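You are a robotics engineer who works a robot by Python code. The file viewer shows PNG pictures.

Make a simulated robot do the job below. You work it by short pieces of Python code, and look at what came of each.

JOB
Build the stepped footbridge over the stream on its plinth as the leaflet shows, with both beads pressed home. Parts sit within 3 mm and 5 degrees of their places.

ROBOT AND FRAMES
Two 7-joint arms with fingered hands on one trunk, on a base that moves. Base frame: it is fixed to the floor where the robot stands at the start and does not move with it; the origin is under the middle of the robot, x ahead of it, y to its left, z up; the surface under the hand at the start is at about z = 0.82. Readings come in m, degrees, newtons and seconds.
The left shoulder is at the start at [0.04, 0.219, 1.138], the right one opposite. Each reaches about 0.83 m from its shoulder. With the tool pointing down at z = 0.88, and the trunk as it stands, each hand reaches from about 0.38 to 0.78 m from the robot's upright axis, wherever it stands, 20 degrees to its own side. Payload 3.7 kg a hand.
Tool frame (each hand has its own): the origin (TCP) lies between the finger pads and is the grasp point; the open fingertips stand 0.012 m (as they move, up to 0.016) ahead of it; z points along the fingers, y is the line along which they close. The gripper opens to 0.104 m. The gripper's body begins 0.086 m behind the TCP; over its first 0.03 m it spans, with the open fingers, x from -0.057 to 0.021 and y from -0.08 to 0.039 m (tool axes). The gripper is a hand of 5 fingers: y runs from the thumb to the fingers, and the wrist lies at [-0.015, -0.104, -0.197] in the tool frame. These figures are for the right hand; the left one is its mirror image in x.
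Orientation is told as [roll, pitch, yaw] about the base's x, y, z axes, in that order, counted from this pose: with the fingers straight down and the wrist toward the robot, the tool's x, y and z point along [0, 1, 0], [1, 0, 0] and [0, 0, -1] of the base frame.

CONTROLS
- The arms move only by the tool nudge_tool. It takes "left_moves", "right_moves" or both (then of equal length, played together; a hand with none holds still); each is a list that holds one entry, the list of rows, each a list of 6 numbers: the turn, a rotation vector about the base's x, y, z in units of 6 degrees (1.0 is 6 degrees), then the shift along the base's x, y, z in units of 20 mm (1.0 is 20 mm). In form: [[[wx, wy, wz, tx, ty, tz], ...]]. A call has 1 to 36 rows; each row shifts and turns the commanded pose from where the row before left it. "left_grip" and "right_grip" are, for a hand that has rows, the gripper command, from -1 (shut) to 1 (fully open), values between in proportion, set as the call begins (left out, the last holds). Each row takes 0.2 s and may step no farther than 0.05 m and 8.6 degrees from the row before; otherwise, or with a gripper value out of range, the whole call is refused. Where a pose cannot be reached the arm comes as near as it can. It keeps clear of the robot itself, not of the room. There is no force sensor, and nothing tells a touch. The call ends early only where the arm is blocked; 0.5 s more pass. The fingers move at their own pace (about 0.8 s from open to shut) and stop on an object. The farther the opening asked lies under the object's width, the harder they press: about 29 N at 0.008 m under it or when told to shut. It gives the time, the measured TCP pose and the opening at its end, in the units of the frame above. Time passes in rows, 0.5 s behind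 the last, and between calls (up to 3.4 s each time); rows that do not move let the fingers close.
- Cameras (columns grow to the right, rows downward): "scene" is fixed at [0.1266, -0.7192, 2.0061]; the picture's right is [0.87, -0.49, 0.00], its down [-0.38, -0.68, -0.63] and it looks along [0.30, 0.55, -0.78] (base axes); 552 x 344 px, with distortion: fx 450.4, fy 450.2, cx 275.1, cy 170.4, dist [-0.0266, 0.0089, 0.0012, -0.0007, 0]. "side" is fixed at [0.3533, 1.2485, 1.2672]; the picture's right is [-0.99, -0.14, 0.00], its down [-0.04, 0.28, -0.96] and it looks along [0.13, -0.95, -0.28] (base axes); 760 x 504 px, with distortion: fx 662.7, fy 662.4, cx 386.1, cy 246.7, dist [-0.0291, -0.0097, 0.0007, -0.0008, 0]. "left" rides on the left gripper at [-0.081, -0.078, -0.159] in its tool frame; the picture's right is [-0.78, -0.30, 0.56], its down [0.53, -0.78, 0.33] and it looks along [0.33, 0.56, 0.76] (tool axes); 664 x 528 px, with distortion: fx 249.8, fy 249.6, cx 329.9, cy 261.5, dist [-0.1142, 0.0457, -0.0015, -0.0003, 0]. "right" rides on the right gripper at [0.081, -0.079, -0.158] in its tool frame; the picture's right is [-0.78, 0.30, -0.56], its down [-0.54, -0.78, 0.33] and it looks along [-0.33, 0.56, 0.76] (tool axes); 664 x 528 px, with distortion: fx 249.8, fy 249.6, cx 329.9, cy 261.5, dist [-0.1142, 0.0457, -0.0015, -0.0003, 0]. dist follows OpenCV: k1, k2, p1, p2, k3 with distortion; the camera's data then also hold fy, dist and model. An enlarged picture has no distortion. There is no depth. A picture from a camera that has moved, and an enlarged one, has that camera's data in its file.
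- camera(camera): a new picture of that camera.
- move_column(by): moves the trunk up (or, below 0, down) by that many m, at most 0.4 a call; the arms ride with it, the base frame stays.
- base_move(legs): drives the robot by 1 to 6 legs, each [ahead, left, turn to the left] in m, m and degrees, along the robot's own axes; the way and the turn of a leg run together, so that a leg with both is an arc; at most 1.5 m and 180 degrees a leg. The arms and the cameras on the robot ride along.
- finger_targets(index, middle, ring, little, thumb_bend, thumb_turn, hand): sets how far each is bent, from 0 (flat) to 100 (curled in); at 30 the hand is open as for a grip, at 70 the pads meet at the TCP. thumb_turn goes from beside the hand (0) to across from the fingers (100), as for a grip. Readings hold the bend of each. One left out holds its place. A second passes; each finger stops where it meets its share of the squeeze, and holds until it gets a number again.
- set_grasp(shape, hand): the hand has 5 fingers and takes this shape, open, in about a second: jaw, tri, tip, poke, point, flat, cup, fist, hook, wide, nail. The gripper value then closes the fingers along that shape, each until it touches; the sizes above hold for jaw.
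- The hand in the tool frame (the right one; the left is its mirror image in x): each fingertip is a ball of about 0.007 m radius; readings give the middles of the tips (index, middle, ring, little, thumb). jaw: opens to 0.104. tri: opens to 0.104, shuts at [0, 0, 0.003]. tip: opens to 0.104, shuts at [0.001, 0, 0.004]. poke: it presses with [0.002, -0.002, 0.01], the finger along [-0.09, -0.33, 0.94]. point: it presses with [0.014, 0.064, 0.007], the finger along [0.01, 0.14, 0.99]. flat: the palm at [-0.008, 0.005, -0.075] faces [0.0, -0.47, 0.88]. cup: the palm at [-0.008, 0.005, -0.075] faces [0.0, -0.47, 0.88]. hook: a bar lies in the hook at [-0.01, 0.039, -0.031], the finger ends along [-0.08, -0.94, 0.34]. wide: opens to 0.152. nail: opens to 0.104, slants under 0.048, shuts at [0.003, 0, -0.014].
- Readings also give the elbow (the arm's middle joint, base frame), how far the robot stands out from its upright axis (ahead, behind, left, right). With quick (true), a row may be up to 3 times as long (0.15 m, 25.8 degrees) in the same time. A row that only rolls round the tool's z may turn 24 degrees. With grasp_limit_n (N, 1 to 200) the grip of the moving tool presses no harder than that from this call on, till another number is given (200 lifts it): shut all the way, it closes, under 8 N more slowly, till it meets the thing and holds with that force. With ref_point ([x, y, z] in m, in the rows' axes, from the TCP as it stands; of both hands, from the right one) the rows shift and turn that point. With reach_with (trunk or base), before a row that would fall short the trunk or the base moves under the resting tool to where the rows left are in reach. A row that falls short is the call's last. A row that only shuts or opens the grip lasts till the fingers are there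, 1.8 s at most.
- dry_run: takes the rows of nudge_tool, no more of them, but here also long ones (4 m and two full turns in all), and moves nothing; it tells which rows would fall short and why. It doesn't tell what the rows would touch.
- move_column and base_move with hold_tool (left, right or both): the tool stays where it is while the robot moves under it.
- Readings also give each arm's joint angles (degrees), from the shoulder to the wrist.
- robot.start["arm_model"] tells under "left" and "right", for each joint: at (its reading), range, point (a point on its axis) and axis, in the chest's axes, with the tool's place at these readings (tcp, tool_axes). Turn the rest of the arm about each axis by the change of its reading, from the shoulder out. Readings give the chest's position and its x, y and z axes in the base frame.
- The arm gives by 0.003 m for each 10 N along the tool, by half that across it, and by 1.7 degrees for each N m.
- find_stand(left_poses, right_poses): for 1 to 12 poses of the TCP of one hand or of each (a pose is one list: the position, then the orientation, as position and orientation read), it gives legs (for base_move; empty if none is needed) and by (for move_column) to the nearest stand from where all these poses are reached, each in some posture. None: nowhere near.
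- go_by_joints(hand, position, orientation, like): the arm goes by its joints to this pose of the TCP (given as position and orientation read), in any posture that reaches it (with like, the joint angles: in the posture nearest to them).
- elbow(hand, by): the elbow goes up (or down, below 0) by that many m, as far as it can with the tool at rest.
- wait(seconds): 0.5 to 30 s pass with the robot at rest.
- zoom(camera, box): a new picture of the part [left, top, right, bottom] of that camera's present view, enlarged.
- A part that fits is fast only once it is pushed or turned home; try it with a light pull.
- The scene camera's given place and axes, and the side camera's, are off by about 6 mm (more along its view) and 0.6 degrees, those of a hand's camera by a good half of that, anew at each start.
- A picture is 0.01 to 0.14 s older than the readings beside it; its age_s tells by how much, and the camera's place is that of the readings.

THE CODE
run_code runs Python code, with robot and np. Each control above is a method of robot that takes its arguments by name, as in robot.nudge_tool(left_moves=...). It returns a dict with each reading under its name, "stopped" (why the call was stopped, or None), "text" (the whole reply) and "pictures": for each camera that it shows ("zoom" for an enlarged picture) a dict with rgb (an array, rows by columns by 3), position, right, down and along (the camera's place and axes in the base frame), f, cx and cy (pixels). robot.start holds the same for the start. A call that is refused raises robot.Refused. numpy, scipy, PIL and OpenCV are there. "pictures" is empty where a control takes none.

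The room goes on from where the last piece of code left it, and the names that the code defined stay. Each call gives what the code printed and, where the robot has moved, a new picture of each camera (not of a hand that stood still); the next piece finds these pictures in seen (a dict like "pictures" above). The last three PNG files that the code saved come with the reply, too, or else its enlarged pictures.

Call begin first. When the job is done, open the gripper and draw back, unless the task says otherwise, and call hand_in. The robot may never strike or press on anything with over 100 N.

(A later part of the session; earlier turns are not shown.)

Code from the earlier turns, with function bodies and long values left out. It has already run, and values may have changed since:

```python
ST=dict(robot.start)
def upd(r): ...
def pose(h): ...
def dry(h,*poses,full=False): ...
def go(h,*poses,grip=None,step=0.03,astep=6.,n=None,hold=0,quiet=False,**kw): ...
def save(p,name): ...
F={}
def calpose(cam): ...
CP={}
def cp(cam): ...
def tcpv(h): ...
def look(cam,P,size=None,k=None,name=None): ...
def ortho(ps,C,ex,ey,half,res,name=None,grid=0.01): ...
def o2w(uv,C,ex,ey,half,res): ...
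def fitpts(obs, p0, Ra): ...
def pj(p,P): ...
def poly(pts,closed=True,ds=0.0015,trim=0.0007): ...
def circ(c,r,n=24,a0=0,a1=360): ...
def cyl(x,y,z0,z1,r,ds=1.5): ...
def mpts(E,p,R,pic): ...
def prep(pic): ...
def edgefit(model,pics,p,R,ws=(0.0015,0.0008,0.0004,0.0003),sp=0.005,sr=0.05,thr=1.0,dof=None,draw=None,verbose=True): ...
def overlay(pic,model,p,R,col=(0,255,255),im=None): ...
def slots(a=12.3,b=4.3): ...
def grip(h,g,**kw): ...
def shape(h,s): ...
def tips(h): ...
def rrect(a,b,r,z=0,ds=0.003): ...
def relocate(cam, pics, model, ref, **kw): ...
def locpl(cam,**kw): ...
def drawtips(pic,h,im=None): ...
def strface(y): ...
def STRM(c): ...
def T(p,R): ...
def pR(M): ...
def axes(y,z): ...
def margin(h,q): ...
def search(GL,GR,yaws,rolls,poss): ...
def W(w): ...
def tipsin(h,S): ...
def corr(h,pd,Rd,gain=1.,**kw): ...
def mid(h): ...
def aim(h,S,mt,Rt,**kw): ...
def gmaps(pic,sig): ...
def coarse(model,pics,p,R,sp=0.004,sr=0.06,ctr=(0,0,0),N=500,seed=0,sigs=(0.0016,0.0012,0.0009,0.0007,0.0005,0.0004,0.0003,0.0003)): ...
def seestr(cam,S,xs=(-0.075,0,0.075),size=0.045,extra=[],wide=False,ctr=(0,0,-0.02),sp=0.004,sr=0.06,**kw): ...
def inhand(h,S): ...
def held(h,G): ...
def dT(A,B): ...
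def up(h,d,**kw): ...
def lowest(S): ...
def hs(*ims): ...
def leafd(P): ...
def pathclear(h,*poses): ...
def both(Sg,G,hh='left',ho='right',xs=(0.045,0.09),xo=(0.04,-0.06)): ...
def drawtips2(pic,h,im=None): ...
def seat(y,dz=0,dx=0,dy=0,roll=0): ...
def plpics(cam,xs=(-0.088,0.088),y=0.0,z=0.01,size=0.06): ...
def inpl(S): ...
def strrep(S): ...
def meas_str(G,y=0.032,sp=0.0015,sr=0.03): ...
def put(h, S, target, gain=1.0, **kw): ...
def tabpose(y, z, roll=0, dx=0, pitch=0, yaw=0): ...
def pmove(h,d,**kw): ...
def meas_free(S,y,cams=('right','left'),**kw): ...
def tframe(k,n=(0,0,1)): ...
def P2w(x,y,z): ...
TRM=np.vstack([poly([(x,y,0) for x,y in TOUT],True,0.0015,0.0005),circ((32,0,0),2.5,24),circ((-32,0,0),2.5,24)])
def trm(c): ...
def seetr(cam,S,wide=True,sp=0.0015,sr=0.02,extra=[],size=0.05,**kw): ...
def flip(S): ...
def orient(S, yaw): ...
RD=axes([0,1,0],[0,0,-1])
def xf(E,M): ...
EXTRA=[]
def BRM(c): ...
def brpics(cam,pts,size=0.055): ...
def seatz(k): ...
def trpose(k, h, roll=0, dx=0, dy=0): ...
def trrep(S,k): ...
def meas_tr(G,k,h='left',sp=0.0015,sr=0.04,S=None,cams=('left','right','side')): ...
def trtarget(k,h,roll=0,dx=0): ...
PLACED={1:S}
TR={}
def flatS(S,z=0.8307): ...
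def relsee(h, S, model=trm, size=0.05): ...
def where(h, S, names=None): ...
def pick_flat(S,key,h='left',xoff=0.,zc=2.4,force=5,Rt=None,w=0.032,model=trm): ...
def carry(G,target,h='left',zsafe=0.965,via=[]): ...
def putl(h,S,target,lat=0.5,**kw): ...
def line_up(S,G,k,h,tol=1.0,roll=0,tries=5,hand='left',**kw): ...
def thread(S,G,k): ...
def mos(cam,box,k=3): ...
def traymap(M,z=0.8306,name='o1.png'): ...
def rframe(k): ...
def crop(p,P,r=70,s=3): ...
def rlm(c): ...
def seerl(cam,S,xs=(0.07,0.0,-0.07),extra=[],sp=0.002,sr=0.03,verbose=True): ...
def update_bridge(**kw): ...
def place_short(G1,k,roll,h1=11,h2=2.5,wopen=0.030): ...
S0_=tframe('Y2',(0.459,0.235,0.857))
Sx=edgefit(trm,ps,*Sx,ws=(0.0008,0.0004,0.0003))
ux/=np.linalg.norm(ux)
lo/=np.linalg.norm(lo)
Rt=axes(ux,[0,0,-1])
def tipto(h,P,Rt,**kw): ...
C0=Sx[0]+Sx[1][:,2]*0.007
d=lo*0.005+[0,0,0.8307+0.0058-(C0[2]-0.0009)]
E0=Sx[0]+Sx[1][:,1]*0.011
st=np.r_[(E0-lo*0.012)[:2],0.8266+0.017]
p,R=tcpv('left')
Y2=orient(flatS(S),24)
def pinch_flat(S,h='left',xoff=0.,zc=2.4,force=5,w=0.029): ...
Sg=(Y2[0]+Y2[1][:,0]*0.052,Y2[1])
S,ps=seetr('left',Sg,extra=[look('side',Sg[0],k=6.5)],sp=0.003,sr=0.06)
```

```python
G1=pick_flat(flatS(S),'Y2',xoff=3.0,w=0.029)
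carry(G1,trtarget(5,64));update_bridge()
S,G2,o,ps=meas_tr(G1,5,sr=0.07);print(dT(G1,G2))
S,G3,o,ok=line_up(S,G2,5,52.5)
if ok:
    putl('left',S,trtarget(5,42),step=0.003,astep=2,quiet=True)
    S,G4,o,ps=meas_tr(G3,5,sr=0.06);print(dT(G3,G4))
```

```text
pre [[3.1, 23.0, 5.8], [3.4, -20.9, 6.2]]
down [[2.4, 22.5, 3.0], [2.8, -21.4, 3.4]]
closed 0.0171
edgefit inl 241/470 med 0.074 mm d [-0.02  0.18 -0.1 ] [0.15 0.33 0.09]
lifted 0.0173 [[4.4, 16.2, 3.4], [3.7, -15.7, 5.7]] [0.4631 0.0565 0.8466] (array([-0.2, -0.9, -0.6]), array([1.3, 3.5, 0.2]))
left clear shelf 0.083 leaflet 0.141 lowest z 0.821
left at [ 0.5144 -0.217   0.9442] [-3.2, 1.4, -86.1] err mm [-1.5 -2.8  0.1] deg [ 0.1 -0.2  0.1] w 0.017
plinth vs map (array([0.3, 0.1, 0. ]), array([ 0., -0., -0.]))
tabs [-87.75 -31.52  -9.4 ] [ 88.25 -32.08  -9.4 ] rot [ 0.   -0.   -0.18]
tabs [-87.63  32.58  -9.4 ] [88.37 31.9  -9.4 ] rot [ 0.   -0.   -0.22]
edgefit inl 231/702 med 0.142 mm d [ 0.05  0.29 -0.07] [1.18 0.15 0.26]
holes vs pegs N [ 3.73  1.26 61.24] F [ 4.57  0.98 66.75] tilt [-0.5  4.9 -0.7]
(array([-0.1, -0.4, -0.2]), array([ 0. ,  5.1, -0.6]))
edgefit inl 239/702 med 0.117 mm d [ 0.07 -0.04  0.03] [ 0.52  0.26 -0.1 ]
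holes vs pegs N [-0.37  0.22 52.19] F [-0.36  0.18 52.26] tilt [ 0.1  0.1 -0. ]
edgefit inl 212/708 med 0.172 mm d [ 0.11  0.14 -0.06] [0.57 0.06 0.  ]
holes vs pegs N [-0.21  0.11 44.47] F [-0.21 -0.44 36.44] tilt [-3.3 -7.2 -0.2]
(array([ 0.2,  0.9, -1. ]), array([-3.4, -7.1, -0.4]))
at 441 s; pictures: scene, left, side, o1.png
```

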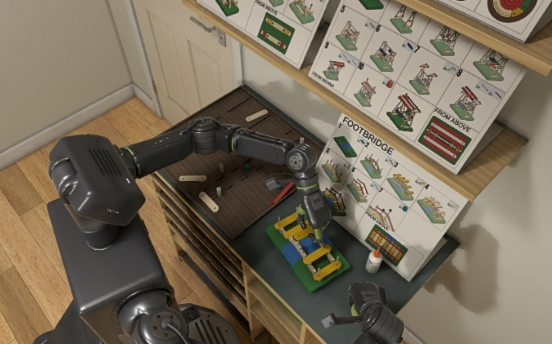

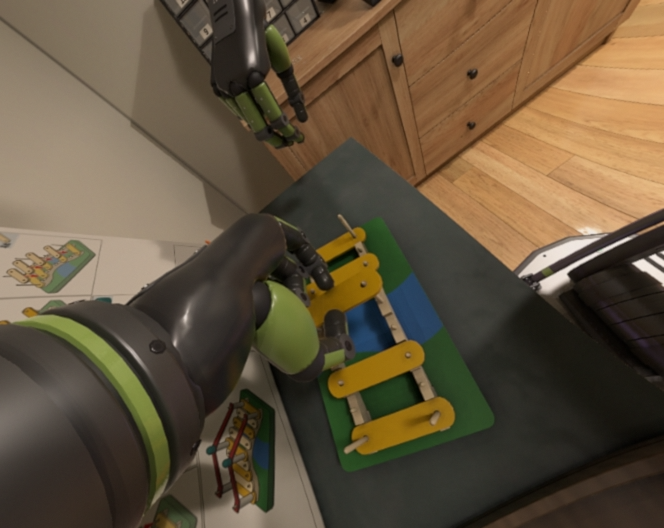

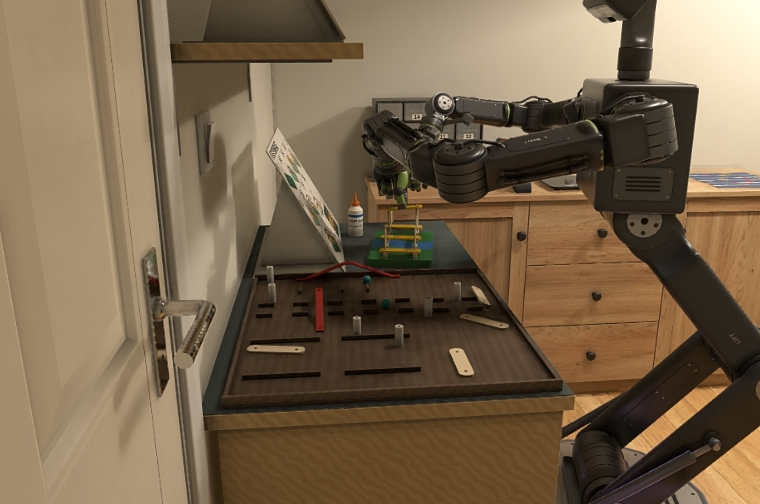

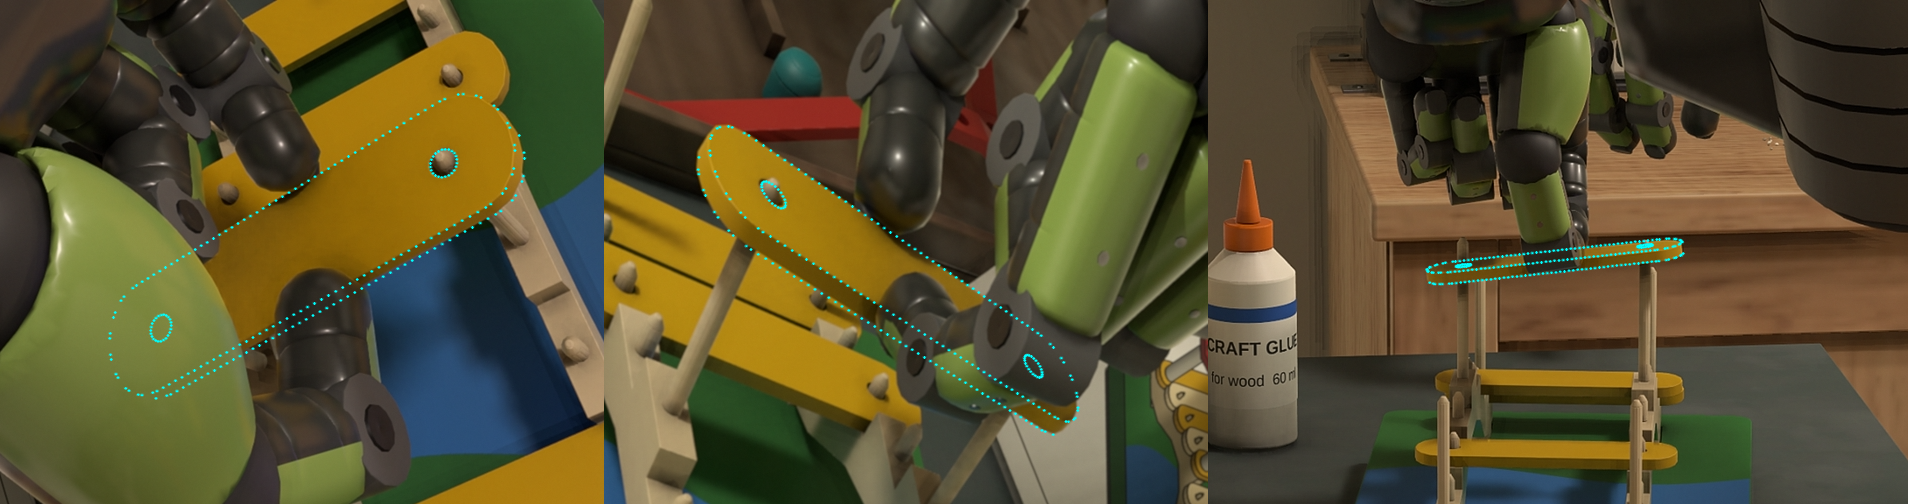

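```python
putl('left',S,trtarget(5,38),step=0.003,astep=1.5,quiet=True)
S,G5,o,ps=meas_tr(G4,5,sr=0.06);print(dT(G4,G5))
if abs(o[0,2]-o[1,2])<4 and o[:,2].max()<43:
    grip('left',W(0.034))
    S,_,o,ps=meas_tr(None,5,S=pR(trtarget(5,0)))
```

```text
edgefit inl 262/704 med 0.125 mm d [0.29 0.03 0.06] [ 0.83 -0.1   0.14]
holes vs pegs N [-0.34  1.09 34.5 ] F [-1.16  0.21 44.83] tilt [-2.   9.3  0.9]
(array([-0.4, -0.1,  1.7]), array([-2.5,  9.1,  1.5]))
at 443 s; pictures: scene, left, side, o1.png
```

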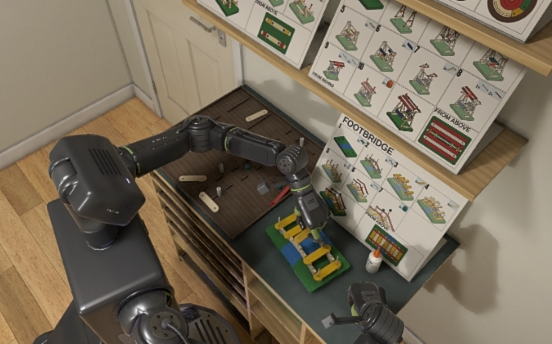

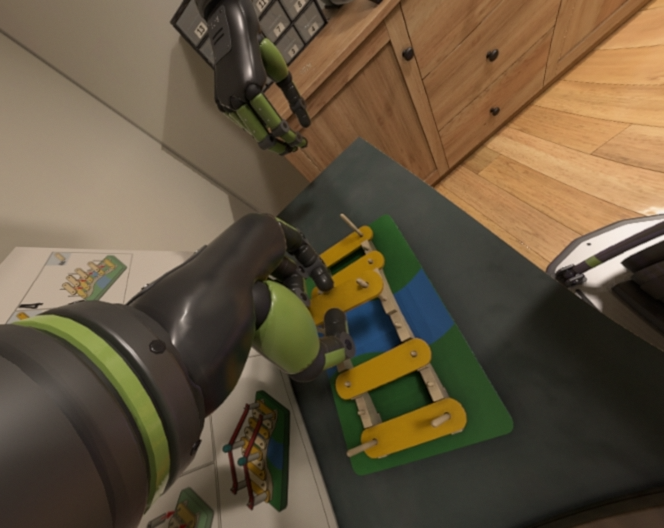

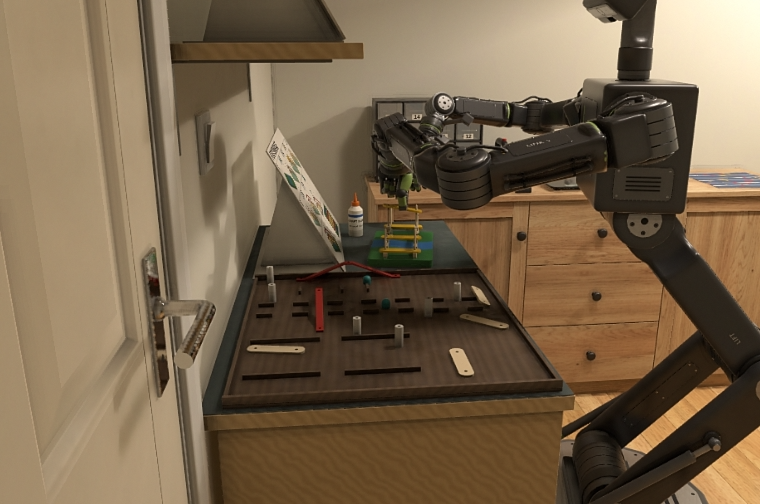

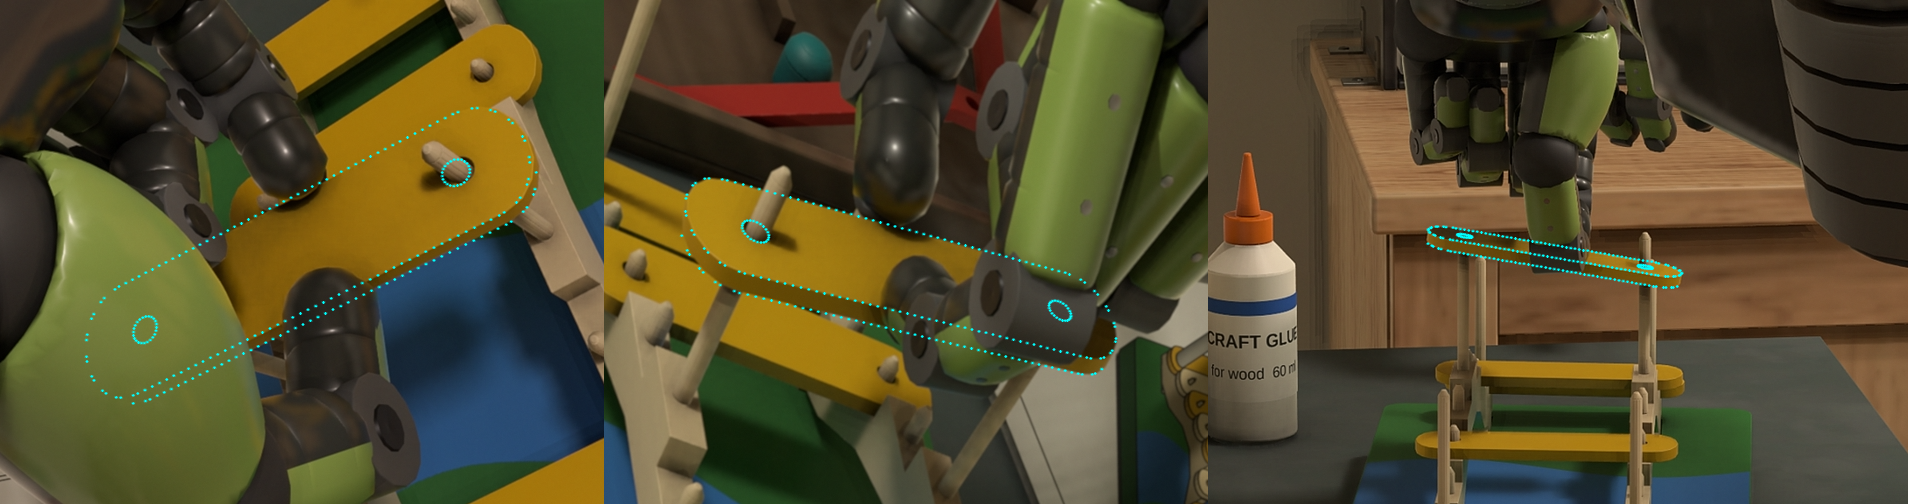

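```python
t_=trtarget(5,36.5);putl('left',S,t_,step=0.003,astep=1.5,quiet=True)
S,G5,o,ps=meas_tr(G5,5,sr=0.08)
if abs(o[0,2]-o[1,2])<5 and o[:,2].max()<43:
    grip('left',W(0.034))
    S,_,o,ps=meas_tr(None,5,S=pR(trtarget(5,0)))
```

```text
edgefit inl 222/702 med 0.156 mm d [ 0.23  0.38 -0.18] [0.46 0.03 0.28]
holes vs pegs N [ 0.01  0.89 32.02] F [-1.03  0.56 37.96] tilt [3.1 5.4 0.8]
at 445 s; pictures: scene, left, side, o1.png
```

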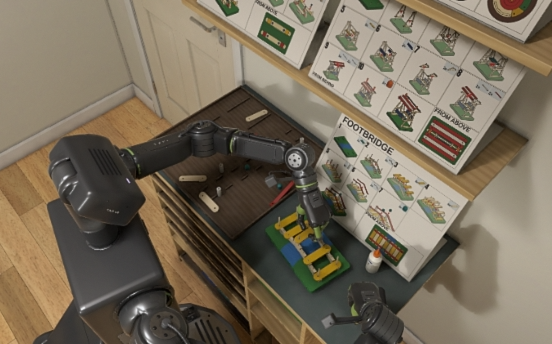

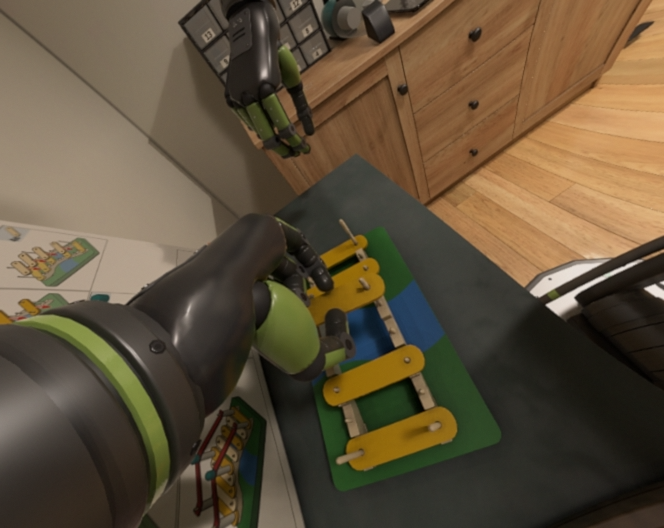

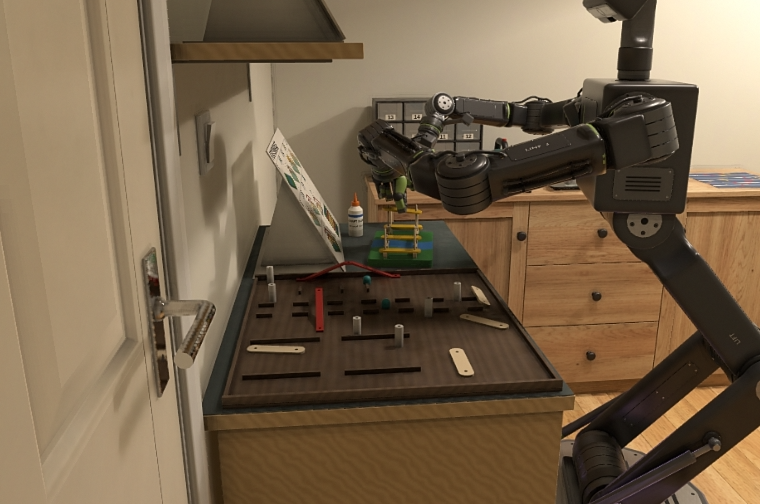

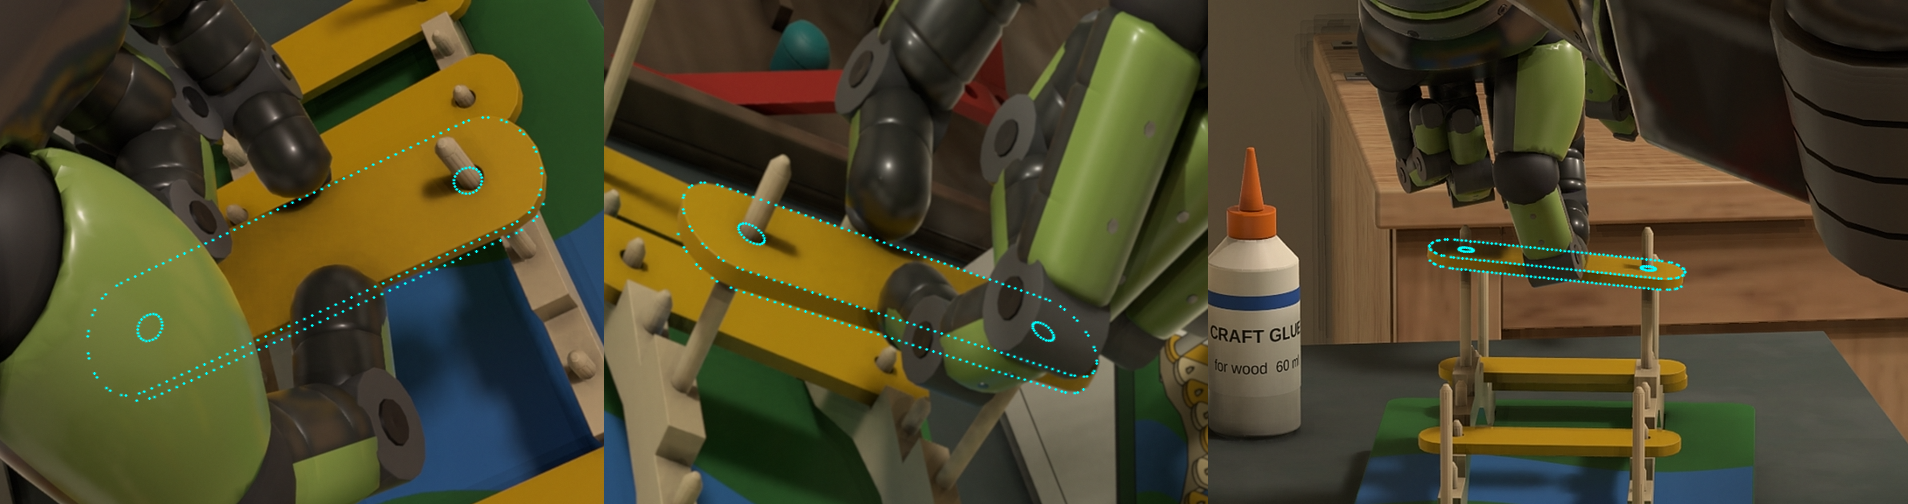

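```python
import inspect
print(pose('left'))
```

```text
(array([ 0.5139, -0.2127,  0.9176]), array([[ 0.9817,  0.073 , -0.1761],
       [ 0.0578, -0.9942, -0.0903],
       [-0.1817,  0.0785, -0.9802]]))
at 445 s; pictures: none, as the robot has not moved
```

```python
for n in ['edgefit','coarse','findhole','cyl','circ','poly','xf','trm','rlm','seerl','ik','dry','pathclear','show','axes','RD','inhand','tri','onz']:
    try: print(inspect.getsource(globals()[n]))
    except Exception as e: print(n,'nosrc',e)
print(list(F.keys()))
S,G5,o,ps=meas_tr(G5,5)
```

```text
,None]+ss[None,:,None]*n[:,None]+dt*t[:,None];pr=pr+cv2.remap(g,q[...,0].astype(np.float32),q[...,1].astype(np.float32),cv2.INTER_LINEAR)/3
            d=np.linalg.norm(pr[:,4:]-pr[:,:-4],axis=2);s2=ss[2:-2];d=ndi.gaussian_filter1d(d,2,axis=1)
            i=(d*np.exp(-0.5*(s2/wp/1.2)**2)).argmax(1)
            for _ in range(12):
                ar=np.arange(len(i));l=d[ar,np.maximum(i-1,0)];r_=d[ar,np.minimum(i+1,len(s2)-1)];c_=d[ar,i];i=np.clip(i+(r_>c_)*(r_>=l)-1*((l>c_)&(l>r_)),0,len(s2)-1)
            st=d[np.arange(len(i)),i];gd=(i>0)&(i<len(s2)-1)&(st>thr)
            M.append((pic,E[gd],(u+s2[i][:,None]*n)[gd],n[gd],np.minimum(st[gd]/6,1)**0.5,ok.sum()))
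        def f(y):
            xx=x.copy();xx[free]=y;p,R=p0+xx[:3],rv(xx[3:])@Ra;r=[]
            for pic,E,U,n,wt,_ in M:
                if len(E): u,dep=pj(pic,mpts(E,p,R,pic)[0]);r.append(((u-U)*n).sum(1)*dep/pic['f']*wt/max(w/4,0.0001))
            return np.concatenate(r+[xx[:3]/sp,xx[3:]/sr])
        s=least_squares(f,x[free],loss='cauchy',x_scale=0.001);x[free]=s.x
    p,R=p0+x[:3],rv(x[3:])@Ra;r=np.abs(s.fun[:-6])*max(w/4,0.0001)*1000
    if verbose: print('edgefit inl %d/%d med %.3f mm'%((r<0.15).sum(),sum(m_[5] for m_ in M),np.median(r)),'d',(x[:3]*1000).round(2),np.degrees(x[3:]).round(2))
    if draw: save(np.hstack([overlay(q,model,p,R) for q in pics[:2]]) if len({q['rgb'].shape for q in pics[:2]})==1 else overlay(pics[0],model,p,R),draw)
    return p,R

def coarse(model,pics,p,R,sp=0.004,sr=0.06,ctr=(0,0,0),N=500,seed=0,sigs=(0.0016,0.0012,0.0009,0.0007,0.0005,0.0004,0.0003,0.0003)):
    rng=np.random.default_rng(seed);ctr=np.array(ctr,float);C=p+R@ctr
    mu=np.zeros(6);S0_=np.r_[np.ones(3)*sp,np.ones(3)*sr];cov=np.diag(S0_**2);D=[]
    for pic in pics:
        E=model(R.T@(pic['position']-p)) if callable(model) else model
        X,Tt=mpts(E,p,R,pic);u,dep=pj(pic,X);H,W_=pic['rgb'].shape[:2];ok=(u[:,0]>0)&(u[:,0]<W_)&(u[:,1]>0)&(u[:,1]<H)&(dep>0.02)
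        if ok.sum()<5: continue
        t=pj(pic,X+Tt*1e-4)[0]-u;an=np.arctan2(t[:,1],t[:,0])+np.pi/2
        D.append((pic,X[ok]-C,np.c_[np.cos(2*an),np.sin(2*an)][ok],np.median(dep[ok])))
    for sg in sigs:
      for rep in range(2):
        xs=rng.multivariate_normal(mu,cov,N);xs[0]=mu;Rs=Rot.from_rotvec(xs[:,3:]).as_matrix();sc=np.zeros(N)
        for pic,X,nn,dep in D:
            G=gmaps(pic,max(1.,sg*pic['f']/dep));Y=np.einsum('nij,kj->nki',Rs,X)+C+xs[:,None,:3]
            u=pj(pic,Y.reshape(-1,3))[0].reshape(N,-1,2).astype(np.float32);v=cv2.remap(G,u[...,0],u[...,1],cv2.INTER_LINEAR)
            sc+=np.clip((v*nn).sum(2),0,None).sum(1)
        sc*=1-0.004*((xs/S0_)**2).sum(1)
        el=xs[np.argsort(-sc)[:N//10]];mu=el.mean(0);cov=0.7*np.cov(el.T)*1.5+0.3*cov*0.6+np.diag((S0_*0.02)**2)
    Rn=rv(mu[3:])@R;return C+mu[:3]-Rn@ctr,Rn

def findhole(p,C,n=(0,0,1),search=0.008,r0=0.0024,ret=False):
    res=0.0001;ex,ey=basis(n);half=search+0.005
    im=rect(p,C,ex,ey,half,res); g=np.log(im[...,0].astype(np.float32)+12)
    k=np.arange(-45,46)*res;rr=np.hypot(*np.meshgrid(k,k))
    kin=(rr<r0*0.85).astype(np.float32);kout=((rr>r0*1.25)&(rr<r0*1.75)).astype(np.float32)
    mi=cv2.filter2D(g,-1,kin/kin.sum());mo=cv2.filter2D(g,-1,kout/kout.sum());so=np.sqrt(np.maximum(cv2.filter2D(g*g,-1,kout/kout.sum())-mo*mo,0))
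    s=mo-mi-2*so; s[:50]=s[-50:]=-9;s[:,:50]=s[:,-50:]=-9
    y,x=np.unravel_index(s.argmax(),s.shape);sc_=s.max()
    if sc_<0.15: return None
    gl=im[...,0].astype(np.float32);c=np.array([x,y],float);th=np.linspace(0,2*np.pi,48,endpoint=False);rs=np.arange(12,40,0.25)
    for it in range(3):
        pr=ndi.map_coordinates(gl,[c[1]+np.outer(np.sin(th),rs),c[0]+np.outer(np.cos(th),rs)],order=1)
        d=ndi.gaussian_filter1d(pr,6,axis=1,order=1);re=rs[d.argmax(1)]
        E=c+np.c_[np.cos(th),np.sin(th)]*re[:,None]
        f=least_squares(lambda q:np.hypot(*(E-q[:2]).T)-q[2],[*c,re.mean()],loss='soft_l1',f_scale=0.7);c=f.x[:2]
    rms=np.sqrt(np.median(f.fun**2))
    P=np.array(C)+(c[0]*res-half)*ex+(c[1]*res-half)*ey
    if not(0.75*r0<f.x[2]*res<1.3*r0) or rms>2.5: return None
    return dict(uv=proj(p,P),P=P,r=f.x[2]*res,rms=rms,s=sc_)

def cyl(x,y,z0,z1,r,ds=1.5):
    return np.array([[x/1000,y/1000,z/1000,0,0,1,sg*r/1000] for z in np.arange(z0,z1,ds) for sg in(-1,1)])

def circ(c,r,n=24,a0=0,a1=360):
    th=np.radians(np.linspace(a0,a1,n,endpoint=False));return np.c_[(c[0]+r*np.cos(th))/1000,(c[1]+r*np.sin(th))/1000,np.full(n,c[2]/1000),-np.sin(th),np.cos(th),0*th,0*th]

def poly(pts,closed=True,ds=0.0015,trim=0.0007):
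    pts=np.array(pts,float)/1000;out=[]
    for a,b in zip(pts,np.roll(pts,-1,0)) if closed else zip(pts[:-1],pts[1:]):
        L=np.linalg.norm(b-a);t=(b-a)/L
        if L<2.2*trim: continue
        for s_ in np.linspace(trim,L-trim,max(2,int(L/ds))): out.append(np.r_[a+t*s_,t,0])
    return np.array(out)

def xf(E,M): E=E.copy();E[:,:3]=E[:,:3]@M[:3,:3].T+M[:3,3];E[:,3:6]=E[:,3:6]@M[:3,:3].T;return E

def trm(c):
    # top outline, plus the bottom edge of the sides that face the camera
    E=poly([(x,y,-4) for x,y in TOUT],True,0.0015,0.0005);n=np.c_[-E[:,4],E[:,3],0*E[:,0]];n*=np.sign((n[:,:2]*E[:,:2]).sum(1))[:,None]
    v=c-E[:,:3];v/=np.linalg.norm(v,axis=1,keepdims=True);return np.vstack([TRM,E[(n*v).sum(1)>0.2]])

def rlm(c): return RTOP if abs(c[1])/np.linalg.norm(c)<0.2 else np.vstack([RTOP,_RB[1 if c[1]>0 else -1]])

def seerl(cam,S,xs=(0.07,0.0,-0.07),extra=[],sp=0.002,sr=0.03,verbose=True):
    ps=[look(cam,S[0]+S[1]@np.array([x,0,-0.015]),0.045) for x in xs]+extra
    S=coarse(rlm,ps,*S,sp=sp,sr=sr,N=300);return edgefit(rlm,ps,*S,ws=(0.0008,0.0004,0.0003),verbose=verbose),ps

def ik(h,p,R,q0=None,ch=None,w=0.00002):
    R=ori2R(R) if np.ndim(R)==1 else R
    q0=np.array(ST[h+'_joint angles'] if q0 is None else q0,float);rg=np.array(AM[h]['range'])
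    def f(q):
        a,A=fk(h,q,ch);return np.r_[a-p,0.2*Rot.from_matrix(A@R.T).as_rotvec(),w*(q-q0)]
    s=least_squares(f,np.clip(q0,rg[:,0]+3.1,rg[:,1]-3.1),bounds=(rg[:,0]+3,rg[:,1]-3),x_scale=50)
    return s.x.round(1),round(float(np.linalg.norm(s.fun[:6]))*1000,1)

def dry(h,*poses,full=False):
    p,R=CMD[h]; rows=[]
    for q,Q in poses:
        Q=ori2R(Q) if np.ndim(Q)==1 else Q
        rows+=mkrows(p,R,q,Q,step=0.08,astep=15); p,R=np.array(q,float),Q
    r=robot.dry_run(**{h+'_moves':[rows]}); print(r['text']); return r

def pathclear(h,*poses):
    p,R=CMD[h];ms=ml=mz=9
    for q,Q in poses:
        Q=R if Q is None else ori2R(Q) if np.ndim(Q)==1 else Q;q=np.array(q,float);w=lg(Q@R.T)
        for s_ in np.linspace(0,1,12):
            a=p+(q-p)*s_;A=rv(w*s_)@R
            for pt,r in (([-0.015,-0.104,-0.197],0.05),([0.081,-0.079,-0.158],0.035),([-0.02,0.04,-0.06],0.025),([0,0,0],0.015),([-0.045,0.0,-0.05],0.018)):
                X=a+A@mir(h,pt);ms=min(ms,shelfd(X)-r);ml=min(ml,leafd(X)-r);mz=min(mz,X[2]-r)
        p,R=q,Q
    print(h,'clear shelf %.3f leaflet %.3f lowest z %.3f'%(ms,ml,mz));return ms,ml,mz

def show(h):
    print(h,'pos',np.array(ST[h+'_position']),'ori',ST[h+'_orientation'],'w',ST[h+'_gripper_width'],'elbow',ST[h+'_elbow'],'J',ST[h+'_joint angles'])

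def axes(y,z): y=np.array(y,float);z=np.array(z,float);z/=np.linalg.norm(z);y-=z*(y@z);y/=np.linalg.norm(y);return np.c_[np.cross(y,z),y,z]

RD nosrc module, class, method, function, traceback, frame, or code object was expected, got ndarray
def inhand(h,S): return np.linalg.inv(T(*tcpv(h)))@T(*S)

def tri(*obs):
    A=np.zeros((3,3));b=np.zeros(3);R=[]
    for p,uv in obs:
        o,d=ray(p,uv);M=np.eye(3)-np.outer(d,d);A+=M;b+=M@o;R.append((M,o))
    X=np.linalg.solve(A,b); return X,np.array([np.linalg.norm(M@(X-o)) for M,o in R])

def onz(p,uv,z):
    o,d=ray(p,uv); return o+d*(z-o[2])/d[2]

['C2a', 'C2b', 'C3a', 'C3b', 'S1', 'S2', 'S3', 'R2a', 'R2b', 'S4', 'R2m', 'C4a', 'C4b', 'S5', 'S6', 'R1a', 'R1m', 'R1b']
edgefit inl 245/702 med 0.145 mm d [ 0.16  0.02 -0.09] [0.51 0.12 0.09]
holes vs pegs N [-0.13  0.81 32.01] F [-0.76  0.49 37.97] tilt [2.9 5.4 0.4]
at 445 s; pictures: o1.png
```

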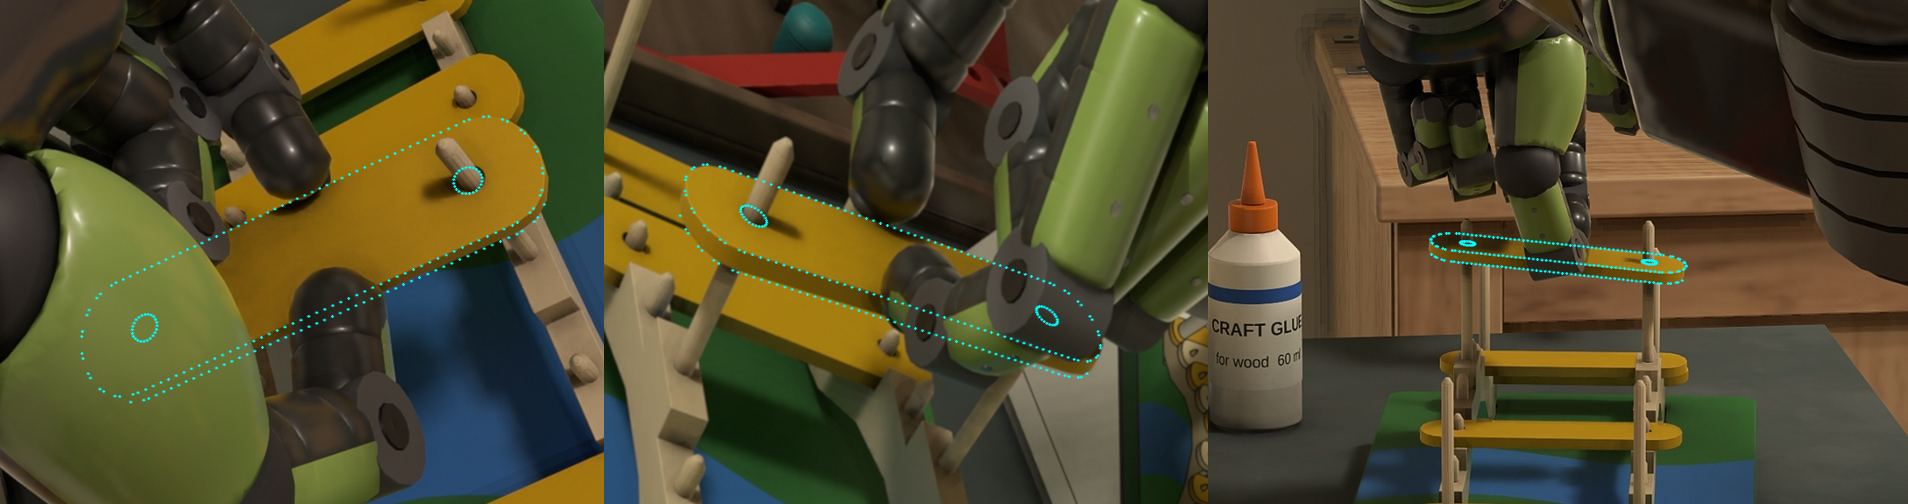

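```python
putl('left',S,trtarget(5,31.5,roll=2),lat=0.5,step=0.003,astep=1.5,quiet=True)
S,G5,o,ps=meas_tr(G5,5)
```

```text
edgefit inl 243/702 med 0.145 mm d [ 0.13  0.01 -0.07] [ 0.66 -0.12 -0.34]
holes vs pegs N [-1.02 -0.71 30.96] F [-0.81 -0.81 33.67] tilt [ 1.9  2.4 -0.2]
at 446 s; pictures: scene, left, side, o1.png
```

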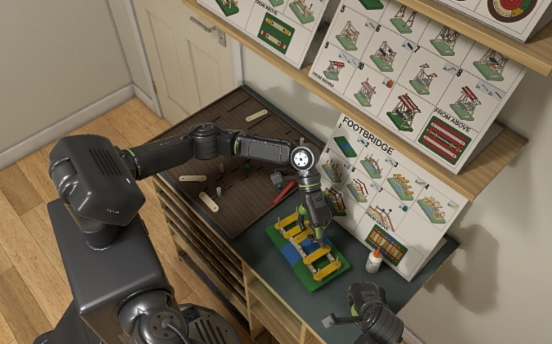

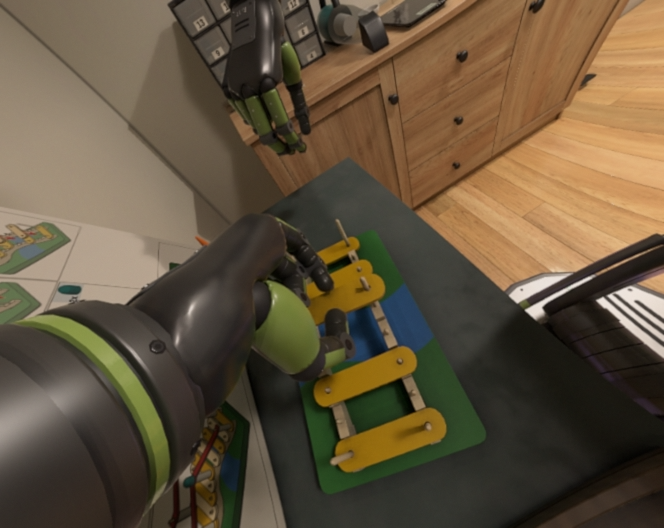

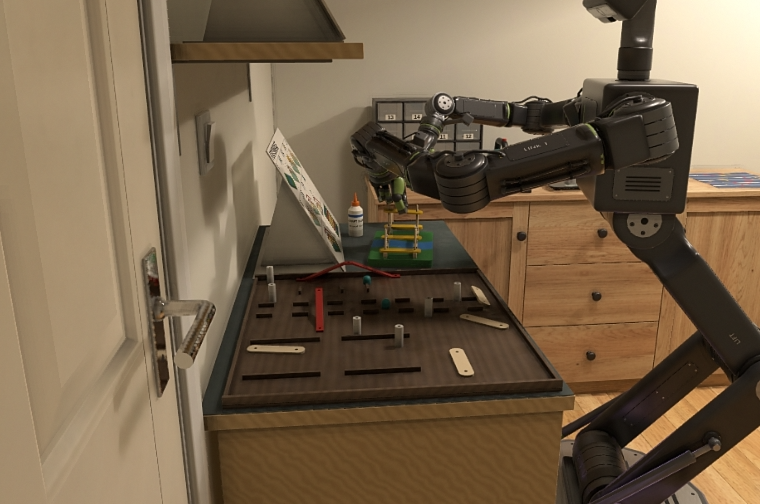

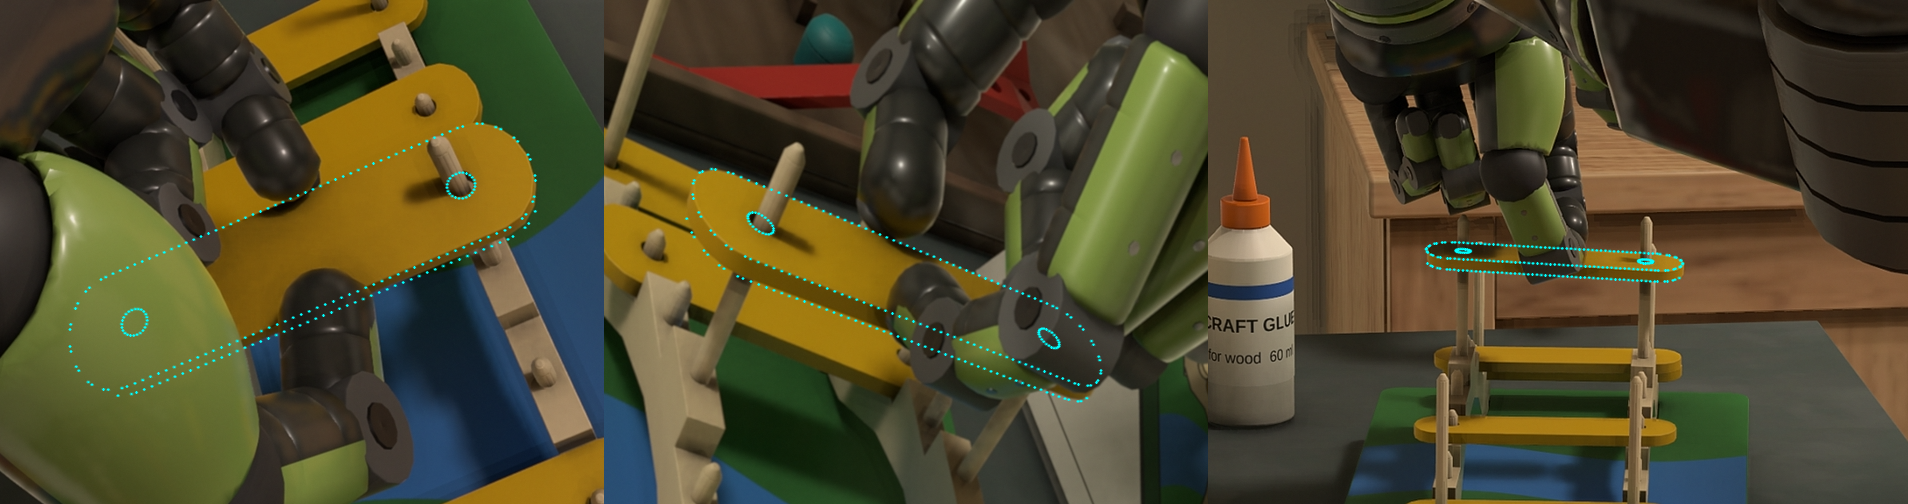

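```python
grip('left',W(0.034))
S,_,o,ps=meas_tr(None,5,S=pR(trtarget(5,0)))
```

```text
edgefit inl 406/700 med 0.083 mm d [-0.01 -0.03  0.03] [ 0.13 -0.05 -0.15]
holes vs pegs N [-0.5   0.31  0.17] F [-0.19  0.27 -0.03] tilt [-0.2 -0.2 -0.3]
at 447 s; pictures: scene, left, side, o1.png
```

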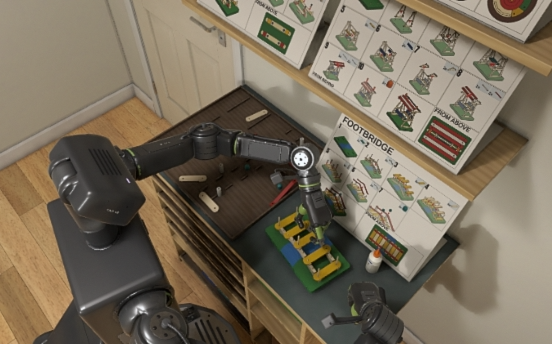

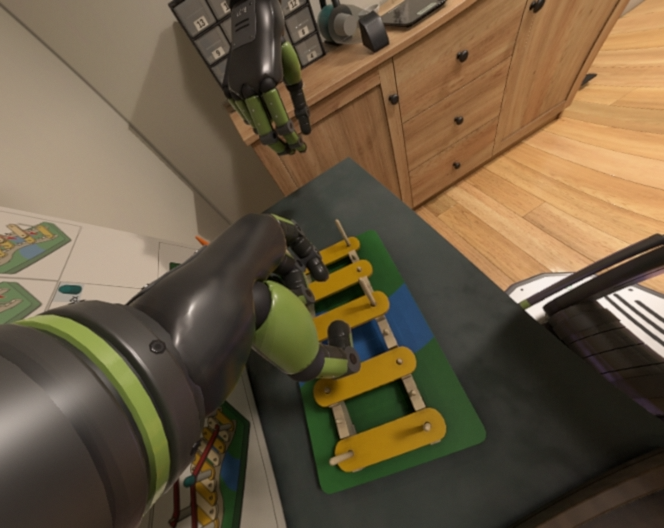

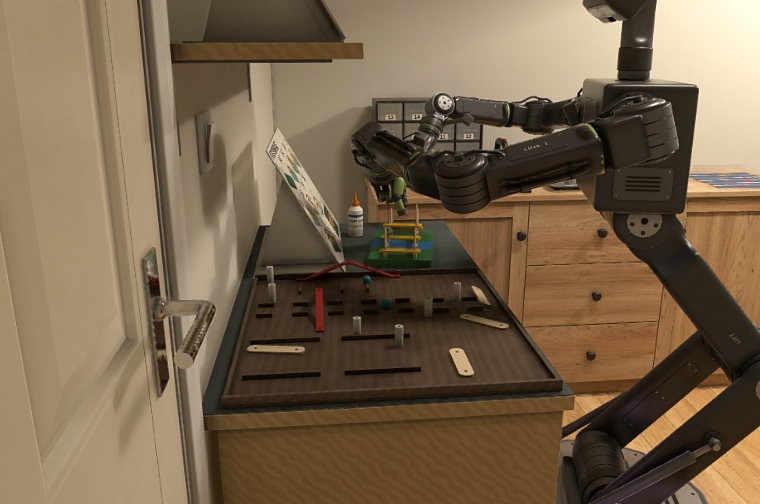

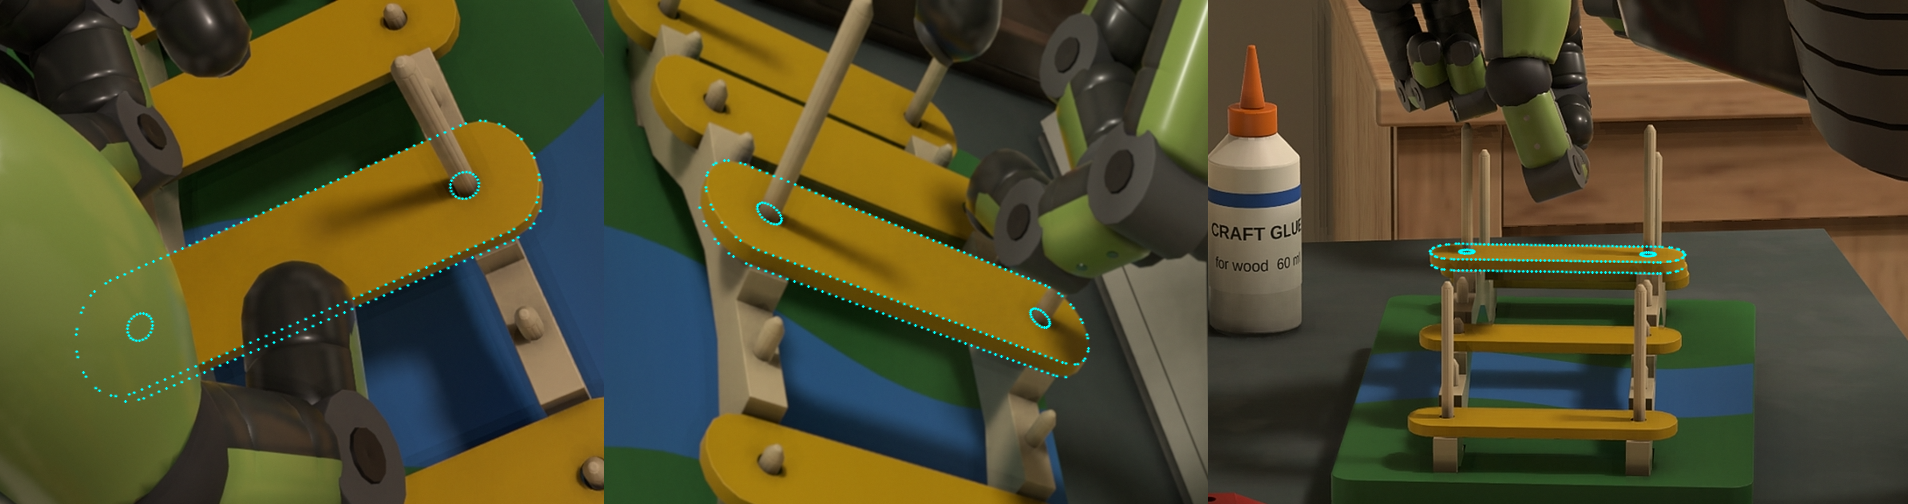

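```python
EXTRA.append((TRM,inpl(S)));PLACED[5]=S
up('left',0.06,step=0.015)
print(RD)
print({k:v for k,v in ST.items() if 'left' in k})
```

```text
left at [ 0.5119 -0.2129  0.975 ] [-15.8, -3.4, -85.8] err mm [-0.2 -1.1  0.8] deg [ 0.2 -0.1  0.1] w 0.0345
[[-1.  0.  0.]
 [ 0.  1.  0.]
 [ 0.  0. -1.]]
{'left_position': [0.5119, -0.2129, 0.975], 'left_orientation': [-15.8, -3.4, -85.8], 'left_gripper_width': 0.0345, 'left_shape': 'nail', 'left_bend': [68.0, 93.0, 95.0, 96.0, 49.0, 100.0], 'left_fingertips': [[-0.0018, 0.025, -0.0142], [0.009, -0.0045, -0.0465], [0.0249, -0.0072, -0.0553], [0.0366, -0.0084, -0.0622], [-0.0017, -0.0251, -0.0149]], 'left_joint angles': [79.1, 12.8, -67.6, 69.1, 106.1, -77.2, -28.6], 'left_elbow': [0.3784, 0.1241, 1.0916], 'trunk travel left (down, up)': [-0.375, 0.096], "left joints allow a turn about the tool's z of": [40.0, -160.0]}
at 449 s; pictures: scene, left, side
```

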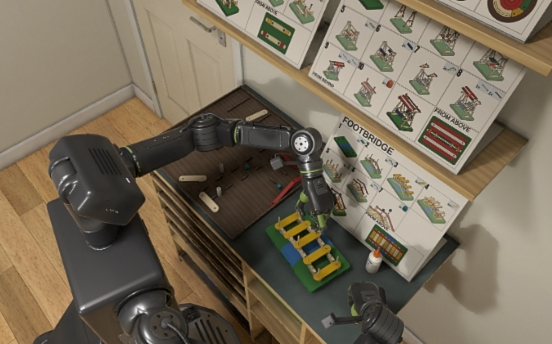

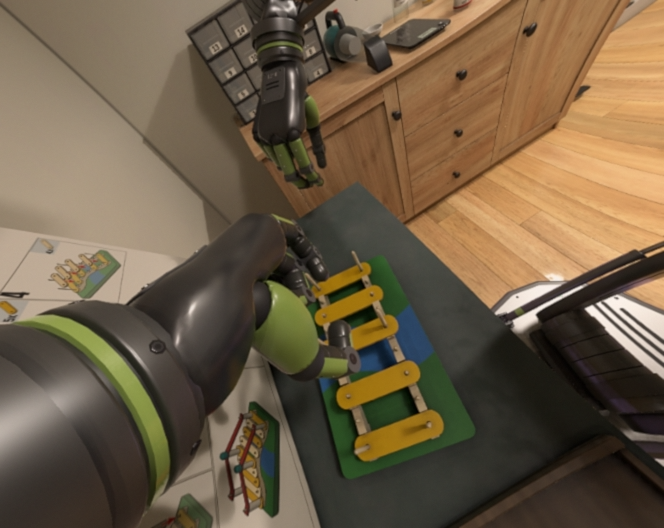

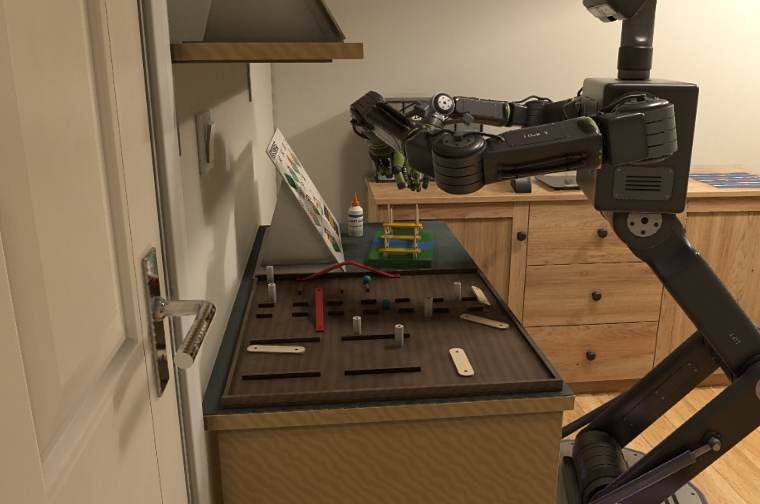

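```python
w=[(P2w(-24,0,150),[0,0,4])]
pathclear('left',*w);dry('left',*w)
go('left',*w)
shape('left','tri');grip('left',W(0.090));upd(robot.wait(seconds=1))
print(ST['left_bend'],(tips('left')*1000).round(1).tolist(),ST['left_gripper_width'])
P=pose('left')[0]+[0,0,0.035]
a=look('side',P,k=6);b=look('right',P,0.09)
r=upd(robot.finger_targets(ring=22,little=22,hand='left'));print(r['text'])
c=look('side',P,k=6);d=look('right',P,0.09)
save(np.vstack([hs(a['rgb'],b['rgb'][:504]),hs(c['rgb'],d['rgb'][:504])]),'o1.png')
```

```text
left clear shelf 0.063 leaflet 0.150 lowest z 0.959
every row is in reach
left fingertips at the last pose, as now bent (base frame): [[0.541, -0.191, 1.006], [0.511, -0.182, 1.039], [0.507, -0.166, 1.047], [0.505, -0.154, 1.054], [0.491, -0.194, 1.007]]
left at [ 0.5156 -0.1897  0.9924] [0.0, 0.3, 3.9] err mm [-0.2 -0.8 -0.1] deg [-0.   0.3 -0.1] w 0.0345
[35.0, 35.0, 95.0, 96.0, 33.0, 98.0] [[-8.9, 52.2, 3.9], [8.8, 52.9, 4.0], [25.1, -6.7, -55.8], [35.8, -7.8, -61.9], [-0.6, -52.8, 4.1]] 0.0934
time: 456.9
left_position: [0.5153, -0.1898, 0.9925]
left_orientation: [0.0, 0.2, 3.8]
left_gripper_width: 0.0906
left_shape: fingers
left_bend: [35.0, 35.0, 92.0, 93.0, 33.0, 98.0]
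left_fingertips: [[-0.0089, 0.0522, 0.0039], [0.0088, 0.0529, 0.004], [0.0271, -0.0077, -0.0486], [0.0368, -0.0084, -0.0561], [-0.0006, -0.0528, 0.0041]]
left_joint angles: [94.7, 11.4, -85.2, 99.7, 58.6, -95.2, 89.2]
left_elbow: [0.38, 0.1114, 1.1627]
right_position: [0.4996, -0.4592, 0.9313]
right_orientation: [-0.1, -0.3, 59.9]
right_gripper_width: 0.026
right_shape: tri
right_bend: [61.0, 60.0, 95.0, 96.0, 60.0, 100.0]
right_fingertips: [[0.0081, 0.0195, 0.0036], [-0.0084, 0.02, 0.0045], [-0.0249, -0.007, -0.0557], [-0.0365, -0.0077, -0.0626], [0.0005, -0.0203, 0.0034]]
right_joint angles: [63.0, 69.5, -57.2, 98.1, 103.5, -67.9, -37.4]
right_elbow: [0.1853, -0.6591, 1.0887]
trunk travel left (down, up): [-0.375, 0.096]
robot x, y, heading: [0.0232, -0.1509, 0.1]
stands out: [0.561, 0.359, 0.312, 0.582]
chest position: [0.0313, -0.1533, 1.1379]
chest axes: [[1.0, 0.0002, -0.0021], [-0.0002, 1.0, 0.0018], [0.0021, -0.0018, 1.0]]
at 457 s; pictures: scene, left, side, o1.png
```

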